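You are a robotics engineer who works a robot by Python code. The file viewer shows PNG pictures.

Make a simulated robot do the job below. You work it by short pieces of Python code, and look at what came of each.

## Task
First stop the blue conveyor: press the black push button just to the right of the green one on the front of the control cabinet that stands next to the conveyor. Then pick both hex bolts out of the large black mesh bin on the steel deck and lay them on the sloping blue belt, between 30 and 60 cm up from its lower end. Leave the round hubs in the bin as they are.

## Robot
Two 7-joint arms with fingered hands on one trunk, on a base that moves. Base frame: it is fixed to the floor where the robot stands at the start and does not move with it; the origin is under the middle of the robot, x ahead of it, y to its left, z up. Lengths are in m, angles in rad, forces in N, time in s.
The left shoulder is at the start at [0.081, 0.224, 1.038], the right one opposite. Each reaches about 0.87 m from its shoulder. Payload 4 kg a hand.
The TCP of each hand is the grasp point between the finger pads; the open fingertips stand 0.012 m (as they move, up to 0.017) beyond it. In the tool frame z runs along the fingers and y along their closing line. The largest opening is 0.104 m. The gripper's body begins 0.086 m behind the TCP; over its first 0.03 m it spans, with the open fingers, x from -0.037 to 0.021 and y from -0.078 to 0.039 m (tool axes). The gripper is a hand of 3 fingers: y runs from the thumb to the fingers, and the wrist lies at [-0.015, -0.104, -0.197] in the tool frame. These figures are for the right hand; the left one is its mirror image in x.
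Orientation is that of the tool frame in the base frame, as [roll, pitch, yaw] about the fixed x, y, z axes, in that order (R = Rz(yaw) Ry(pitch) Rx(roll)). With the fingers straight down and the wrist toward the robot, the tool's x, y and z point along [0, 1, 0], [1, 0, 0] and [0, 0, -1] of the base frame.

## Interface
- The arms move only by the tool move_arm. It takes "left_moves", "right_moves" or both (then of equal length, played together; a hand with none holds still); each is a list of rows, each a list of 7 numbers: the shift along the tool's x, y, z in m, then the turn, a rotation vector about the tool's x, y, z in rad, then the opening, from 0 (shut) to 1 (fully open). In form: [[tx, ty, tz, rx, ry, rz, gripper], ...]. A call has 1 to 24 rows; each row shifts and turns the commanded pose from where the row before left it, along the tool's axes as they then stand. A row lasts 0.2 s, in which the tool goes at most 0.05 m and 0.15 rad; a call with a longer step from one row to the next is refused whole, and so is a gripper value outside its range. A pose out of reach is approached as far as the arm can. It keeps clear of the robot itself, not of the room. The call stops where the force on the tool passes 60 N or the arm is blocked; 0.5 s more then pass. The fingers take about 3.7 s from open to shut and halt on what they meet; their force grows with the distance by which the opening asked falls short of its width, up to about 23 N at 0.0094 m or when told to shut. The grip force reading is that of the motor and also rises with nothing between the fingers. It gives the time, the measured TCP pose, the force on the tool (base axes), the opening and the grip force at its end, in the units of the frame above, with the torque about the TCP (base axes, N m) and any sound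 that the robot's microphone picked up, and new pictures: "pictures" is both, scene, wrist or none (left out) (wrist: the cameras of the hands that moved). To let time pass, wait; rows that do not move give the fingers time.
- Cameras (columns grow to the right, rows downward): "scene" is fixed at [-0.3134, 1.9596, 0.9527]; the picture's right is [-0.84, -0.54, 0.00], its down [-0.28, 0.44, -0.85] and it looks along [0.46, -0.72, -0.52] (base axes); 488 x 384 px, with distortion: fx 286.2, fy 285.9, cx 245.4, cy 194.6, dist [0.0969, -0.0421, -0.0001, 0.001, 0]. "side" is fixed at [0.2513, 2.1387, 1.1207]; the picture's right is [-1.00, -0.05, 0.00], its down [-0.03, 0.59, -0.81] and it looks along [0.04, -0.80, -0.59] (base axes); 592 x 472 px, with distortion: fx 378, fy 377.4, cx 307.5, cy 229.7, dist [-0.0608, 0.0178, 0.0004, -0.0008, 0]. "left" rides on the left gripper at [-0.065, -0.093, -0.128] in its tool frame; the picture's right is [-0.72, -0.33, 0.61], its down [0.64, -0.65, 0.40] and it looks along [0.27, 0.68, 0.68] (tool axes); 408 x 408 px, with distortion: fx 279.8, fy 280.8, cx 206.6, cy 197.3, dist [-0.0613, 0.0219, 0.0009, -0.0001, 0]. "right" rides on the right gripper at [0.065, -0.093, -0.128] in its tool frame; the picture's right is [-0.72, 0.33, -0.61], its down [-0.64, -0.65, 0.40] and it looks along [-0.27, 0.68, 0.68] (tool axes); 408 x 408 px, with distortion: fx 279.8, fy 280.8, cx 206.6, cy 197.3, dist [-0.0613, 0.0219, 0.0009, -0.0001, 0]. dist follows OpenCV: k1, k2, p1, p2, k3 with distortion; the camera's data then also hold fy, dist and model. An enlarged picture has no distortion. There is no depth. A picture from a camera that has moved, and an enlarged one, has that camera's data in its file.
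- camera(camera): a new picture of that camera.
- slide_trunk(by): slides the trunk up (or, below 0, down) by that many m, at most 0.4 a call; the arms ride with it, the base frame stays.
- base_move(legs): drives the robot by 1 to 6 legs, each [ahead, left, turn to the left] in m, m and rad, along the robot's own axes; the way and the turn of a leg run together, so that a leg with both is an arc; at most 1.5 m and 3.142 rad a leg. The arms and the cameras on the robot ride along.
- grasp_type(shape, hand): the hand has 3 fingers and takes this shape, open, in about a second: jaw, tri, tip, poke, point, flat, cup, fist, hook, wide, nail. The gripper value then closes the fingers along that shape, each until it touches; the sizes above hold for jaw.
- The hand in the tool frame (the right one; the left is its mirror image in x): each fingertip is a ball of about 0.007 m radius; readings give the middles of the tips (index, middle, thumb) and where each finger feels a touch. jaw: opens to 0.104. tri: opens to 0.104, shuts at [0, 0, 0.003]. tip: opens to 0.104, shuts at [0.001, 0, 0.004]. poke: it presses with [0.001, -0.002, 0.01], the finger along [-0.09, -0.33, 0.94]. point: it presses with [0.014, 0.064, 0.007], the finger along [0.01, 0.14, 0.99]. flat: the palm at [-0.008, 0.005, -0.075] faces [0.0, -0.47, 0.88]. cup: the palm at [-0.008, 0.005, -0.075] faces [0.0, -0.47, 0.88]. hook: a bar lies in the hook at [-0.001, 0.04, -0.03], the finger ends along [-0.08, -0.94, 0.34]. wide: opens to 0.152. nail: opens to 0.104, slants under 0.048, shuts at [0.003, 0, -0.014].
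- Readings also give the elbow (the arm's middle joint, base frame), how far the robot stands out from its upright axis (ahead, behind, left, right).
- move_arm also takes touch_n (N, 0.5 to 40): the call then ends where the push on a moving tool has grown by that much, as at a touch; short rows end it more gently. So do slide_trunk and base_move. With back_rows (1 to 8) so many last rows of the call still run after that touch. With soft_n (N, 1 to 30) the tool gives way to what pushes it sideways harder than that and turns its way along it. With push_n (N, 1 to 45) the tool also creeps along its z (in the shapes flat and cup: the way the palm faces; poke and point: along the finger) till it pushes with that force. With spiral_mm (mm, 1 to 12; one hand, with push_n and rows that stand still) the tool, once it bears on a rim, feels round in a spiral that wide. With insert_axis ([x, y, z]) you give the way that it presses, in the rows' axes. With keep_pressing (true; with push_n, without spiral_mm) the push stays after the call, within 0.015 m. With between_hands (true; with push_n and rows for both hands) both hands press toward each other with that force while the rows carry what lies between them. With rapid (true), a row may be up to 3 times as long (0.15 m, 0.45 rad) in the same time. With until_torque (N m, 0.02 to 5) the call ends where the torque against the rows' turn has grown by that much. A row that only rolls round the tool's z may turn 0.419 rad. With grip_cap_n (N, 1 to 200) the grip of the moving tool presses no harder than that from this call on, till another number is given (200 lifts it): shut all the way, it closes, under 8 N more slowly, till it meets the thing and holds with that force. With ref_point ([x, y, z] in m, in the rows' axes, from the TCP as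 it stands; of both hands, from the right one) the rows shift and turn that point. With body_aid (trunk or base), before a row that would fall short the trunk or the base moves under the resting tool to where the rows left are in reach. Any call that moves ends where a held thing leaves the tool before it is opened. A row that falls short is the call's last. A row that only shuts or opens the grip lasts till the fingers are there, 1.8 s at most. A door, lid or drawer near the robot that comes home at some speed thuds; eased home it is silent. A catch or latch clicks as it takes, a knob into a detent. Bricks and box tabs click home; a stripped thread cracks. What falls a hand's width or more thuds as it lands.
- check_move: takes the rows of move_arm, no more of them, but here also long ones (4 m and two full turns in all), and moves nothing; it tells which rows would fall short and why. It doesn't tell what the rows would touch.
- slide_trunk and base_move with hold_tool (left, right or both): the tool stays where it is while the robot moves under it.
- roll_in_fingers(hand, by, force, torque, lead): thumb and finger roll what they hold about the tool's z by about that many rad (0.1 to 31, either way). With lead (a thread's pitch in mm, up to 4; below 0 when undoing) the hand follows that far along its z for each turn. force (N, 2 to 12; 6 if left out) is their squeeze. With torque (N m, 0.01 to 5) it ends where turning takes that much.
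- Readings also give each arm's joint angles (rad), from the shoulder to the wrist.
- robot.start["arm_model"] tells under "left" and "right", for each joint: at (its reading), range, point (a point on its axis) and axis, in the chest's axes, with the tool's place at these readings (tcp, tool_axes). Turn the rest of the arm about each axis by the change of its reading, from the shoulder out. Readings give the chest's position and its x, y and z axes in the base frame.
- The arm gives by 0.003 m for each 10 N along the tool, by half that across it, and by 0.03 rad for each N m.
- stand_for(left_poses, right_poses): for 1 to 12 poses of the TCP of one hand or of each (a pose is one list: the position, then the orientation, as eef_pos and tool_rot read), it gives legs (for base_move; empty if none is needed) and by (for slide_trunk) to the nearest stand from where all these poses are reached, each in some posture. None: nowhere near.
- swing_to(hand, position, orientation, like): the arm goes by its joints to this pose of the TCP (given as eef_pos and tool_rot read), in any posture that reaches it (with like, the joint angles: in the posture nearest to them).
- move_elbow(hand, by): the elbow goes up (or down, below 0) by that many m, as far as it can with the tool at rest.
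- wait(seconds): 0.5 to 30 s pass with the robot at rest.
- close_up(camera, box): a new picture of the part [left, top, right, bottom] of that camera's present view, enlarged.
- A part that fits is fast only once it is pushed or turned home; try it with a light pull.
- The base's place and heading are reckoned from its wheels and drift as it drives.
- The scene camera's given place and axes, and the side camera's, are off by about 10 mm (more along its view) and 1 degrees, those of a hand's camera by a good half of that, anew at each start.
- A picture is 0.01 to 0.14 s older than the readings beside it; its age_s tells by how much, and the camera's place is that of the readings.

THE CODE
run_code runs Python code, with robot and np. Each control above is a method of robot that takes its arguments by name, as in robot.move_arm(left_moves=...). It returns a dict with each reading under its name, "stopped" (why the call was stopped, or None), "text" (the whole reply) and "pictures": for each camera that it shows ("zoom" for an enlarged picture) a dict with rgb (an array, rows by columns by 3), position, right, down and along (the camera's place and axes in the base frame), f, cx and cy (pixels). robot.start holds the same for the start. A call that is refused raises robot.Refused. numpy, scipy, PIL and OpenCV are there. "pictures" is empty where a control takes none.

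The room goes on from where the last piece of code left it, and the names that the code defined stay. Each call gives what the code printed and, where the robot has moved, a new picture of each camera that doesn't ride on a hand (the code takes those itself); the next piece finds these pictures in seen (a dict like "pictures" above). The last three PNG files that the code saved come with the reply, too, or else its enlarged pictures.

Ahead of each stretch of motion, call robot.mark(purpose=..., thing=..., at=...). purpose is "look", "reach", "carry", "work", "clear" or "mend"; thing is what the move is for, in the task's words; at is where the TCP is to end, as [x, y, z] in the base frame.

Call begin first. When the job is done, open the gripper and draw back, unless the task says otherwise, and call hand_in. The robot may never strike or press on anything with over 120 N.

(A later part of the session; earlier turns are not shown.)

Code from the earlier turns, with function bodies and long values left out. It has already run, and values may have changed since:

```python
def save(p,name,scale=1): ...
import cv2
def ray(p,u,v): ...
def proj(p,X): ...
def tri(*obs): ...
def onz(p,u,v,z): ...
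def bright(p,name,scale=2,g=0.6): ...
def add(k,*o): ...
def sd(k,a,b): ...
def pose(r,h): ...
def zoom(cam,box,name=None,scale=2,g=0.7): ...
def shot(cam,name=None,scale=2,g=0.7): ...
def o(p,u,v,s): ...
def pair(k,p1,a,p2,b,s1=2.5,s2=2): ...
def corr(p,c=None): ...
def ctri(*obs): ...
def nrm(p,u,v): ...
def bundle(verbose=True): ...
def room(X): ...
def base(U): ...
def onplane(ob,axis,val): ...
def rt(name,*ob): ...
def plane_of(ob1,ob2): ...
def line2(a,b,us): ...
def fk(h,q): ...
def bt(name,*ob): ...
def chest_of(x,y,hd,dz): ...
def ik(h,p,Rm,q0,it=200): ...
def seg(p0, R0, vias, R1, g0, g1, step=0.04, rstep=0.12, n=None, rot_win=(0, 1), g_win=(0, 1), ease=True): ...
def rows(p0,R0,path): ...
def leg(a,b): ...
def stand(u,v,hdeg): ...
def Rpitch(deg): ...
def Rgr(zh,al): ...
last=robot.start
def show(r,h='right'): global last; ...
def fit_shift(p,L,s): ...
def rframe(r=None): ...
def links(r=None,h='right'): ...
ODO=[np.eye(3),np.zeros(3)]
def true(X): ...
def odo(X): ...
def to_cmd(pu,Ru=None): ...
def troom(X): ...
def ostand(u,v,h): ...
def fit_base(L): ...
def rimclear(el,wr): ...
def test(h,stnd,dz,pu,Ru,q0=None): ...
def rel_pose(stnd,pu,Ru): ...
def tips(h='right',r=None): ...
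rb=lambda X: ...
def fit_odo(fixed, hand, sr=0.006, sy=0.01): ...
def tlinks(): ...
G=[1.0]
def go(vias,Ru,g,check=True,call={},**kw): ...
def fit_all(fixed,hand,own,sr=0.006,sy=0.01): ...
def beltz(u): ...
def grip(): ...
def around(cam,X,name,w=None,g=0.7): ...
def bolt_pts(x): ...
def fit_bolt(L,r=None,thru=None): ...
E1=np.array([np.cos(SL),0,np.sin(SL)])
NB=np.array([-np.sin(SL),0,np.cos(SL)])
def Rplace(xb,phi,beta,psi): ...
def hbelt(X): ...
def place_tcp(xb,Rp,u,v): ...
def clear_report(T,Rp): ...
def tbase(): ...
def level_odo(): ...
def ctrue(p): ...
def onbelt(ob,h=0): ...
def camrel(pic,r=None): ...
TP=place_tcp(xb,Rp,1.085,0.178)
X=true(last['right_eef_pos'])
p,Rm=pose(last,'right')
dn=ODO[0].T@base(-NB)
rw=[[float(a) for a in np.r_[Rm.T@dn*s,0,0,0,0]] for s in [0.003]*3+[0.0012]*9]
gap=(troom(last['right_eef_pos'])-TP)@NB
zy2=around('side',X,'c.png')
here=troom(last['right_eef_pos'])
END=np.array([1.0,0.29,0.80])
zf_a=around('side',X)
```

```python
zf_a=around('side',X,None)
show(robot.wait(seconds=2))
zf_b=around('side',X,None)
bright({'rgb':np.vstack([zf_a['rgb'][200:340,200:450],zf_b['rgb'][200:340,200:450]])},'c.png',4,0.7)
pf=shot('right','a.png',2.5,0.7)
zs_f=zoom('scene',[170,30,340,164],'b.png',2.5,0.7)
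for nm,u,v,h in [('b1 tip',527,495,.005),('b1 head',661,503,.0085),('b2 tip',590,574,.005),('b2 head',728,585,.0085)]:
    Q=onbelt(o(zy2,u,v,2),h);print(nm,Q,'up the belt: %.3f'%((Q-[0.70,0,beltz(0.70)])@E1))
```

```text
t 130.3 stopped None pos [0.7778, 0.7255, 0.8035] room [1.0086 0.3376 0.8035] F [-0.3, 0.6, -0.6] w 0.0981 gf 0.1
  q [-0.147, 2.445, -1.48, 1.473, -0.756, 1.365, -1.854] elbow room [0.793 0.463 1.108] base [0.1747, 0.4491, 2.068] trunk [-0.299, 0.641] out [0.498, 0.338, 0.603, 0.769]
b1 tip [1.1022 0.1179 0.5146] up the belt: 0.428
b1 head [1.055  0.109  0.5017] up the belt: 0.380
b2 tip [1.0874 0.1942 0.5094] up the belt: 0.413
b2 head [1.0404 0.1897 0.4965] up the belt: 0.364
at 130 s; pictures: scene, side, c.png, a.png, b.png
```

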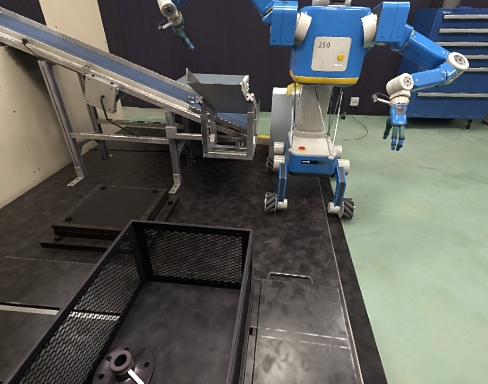

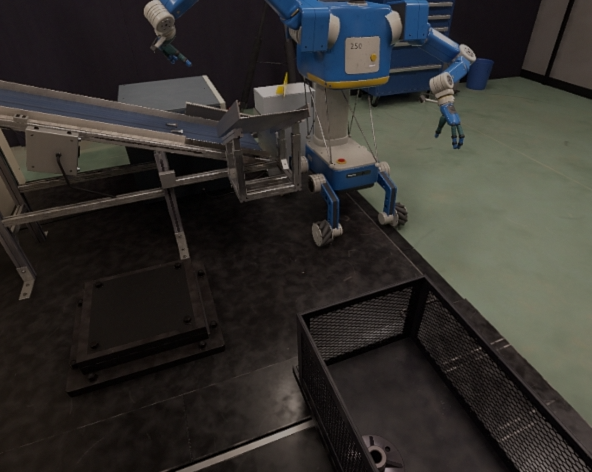

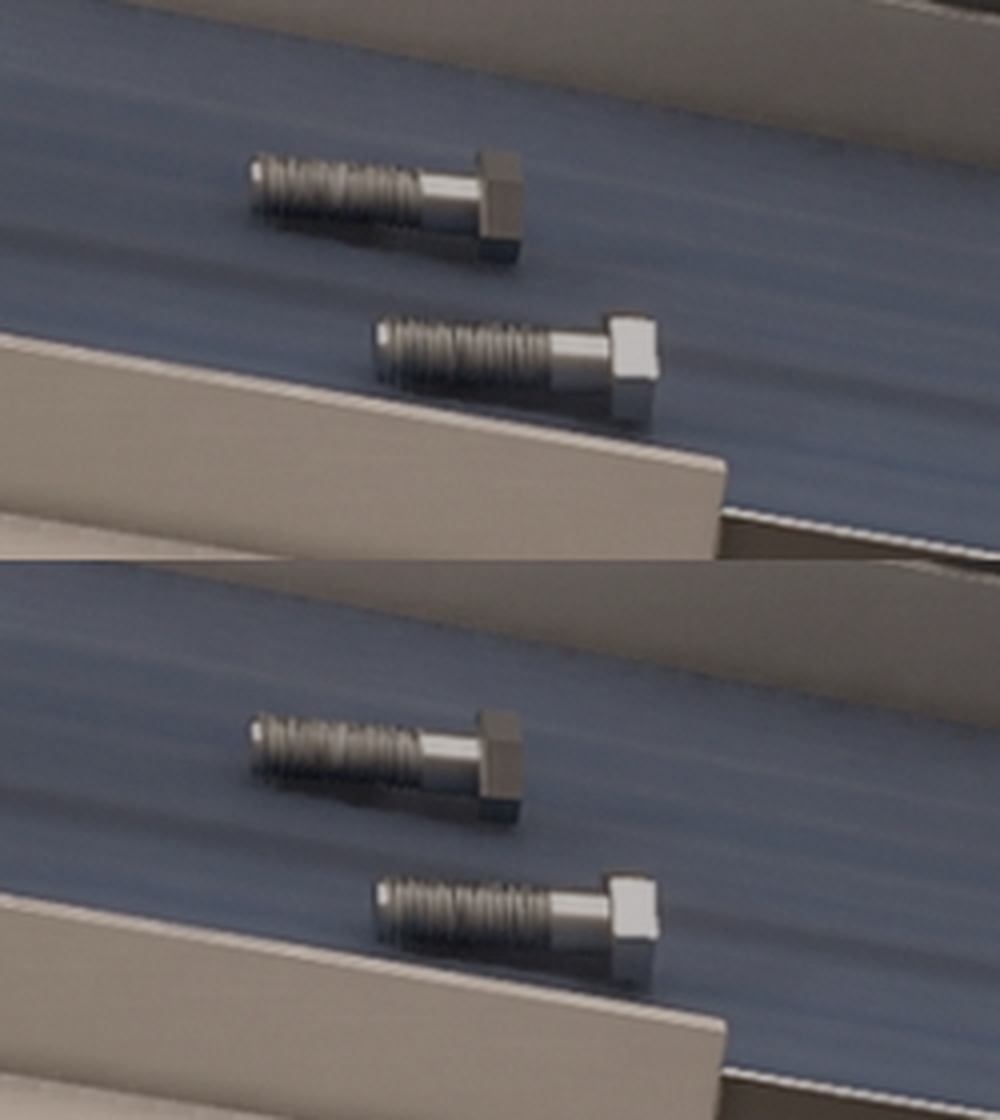

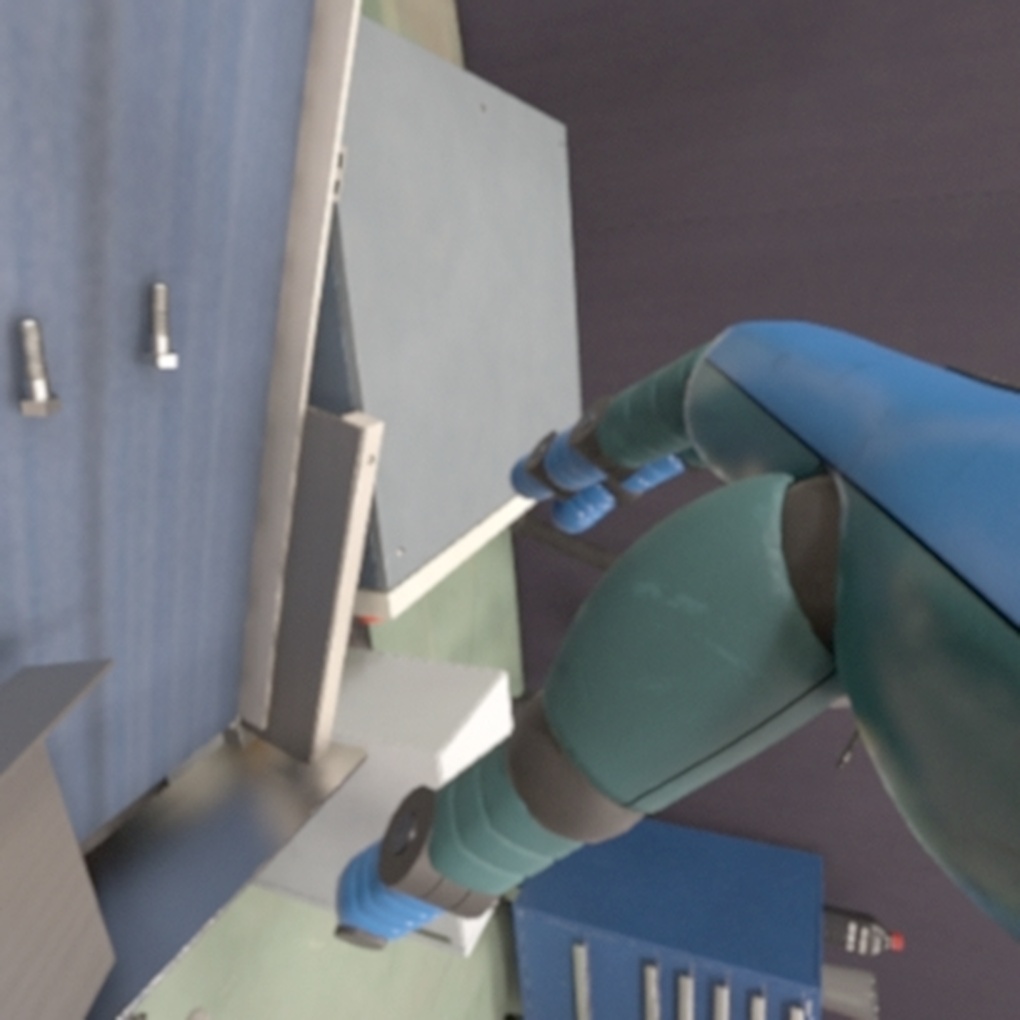

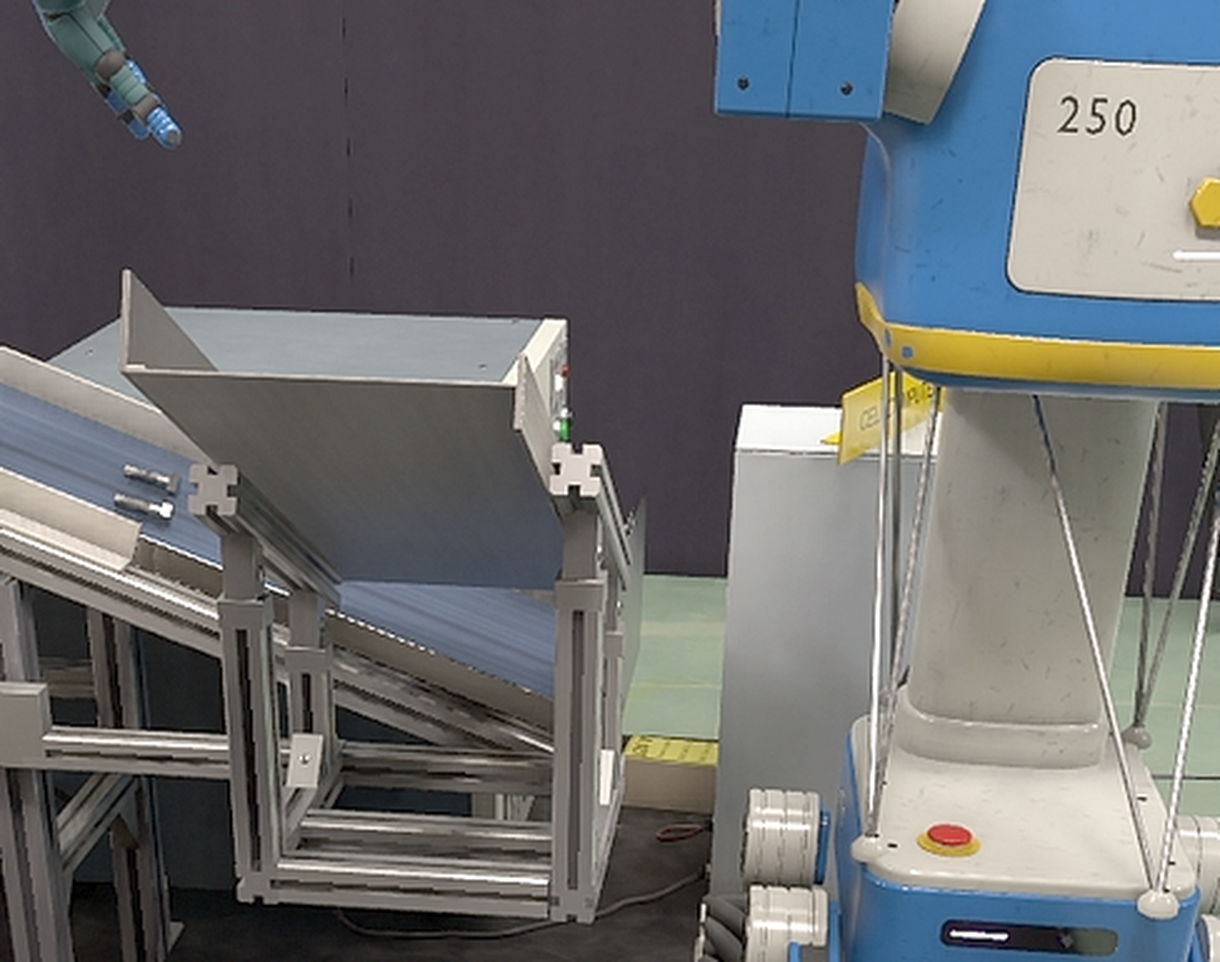

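Request:
hand_in()

```text
Handed in.
```

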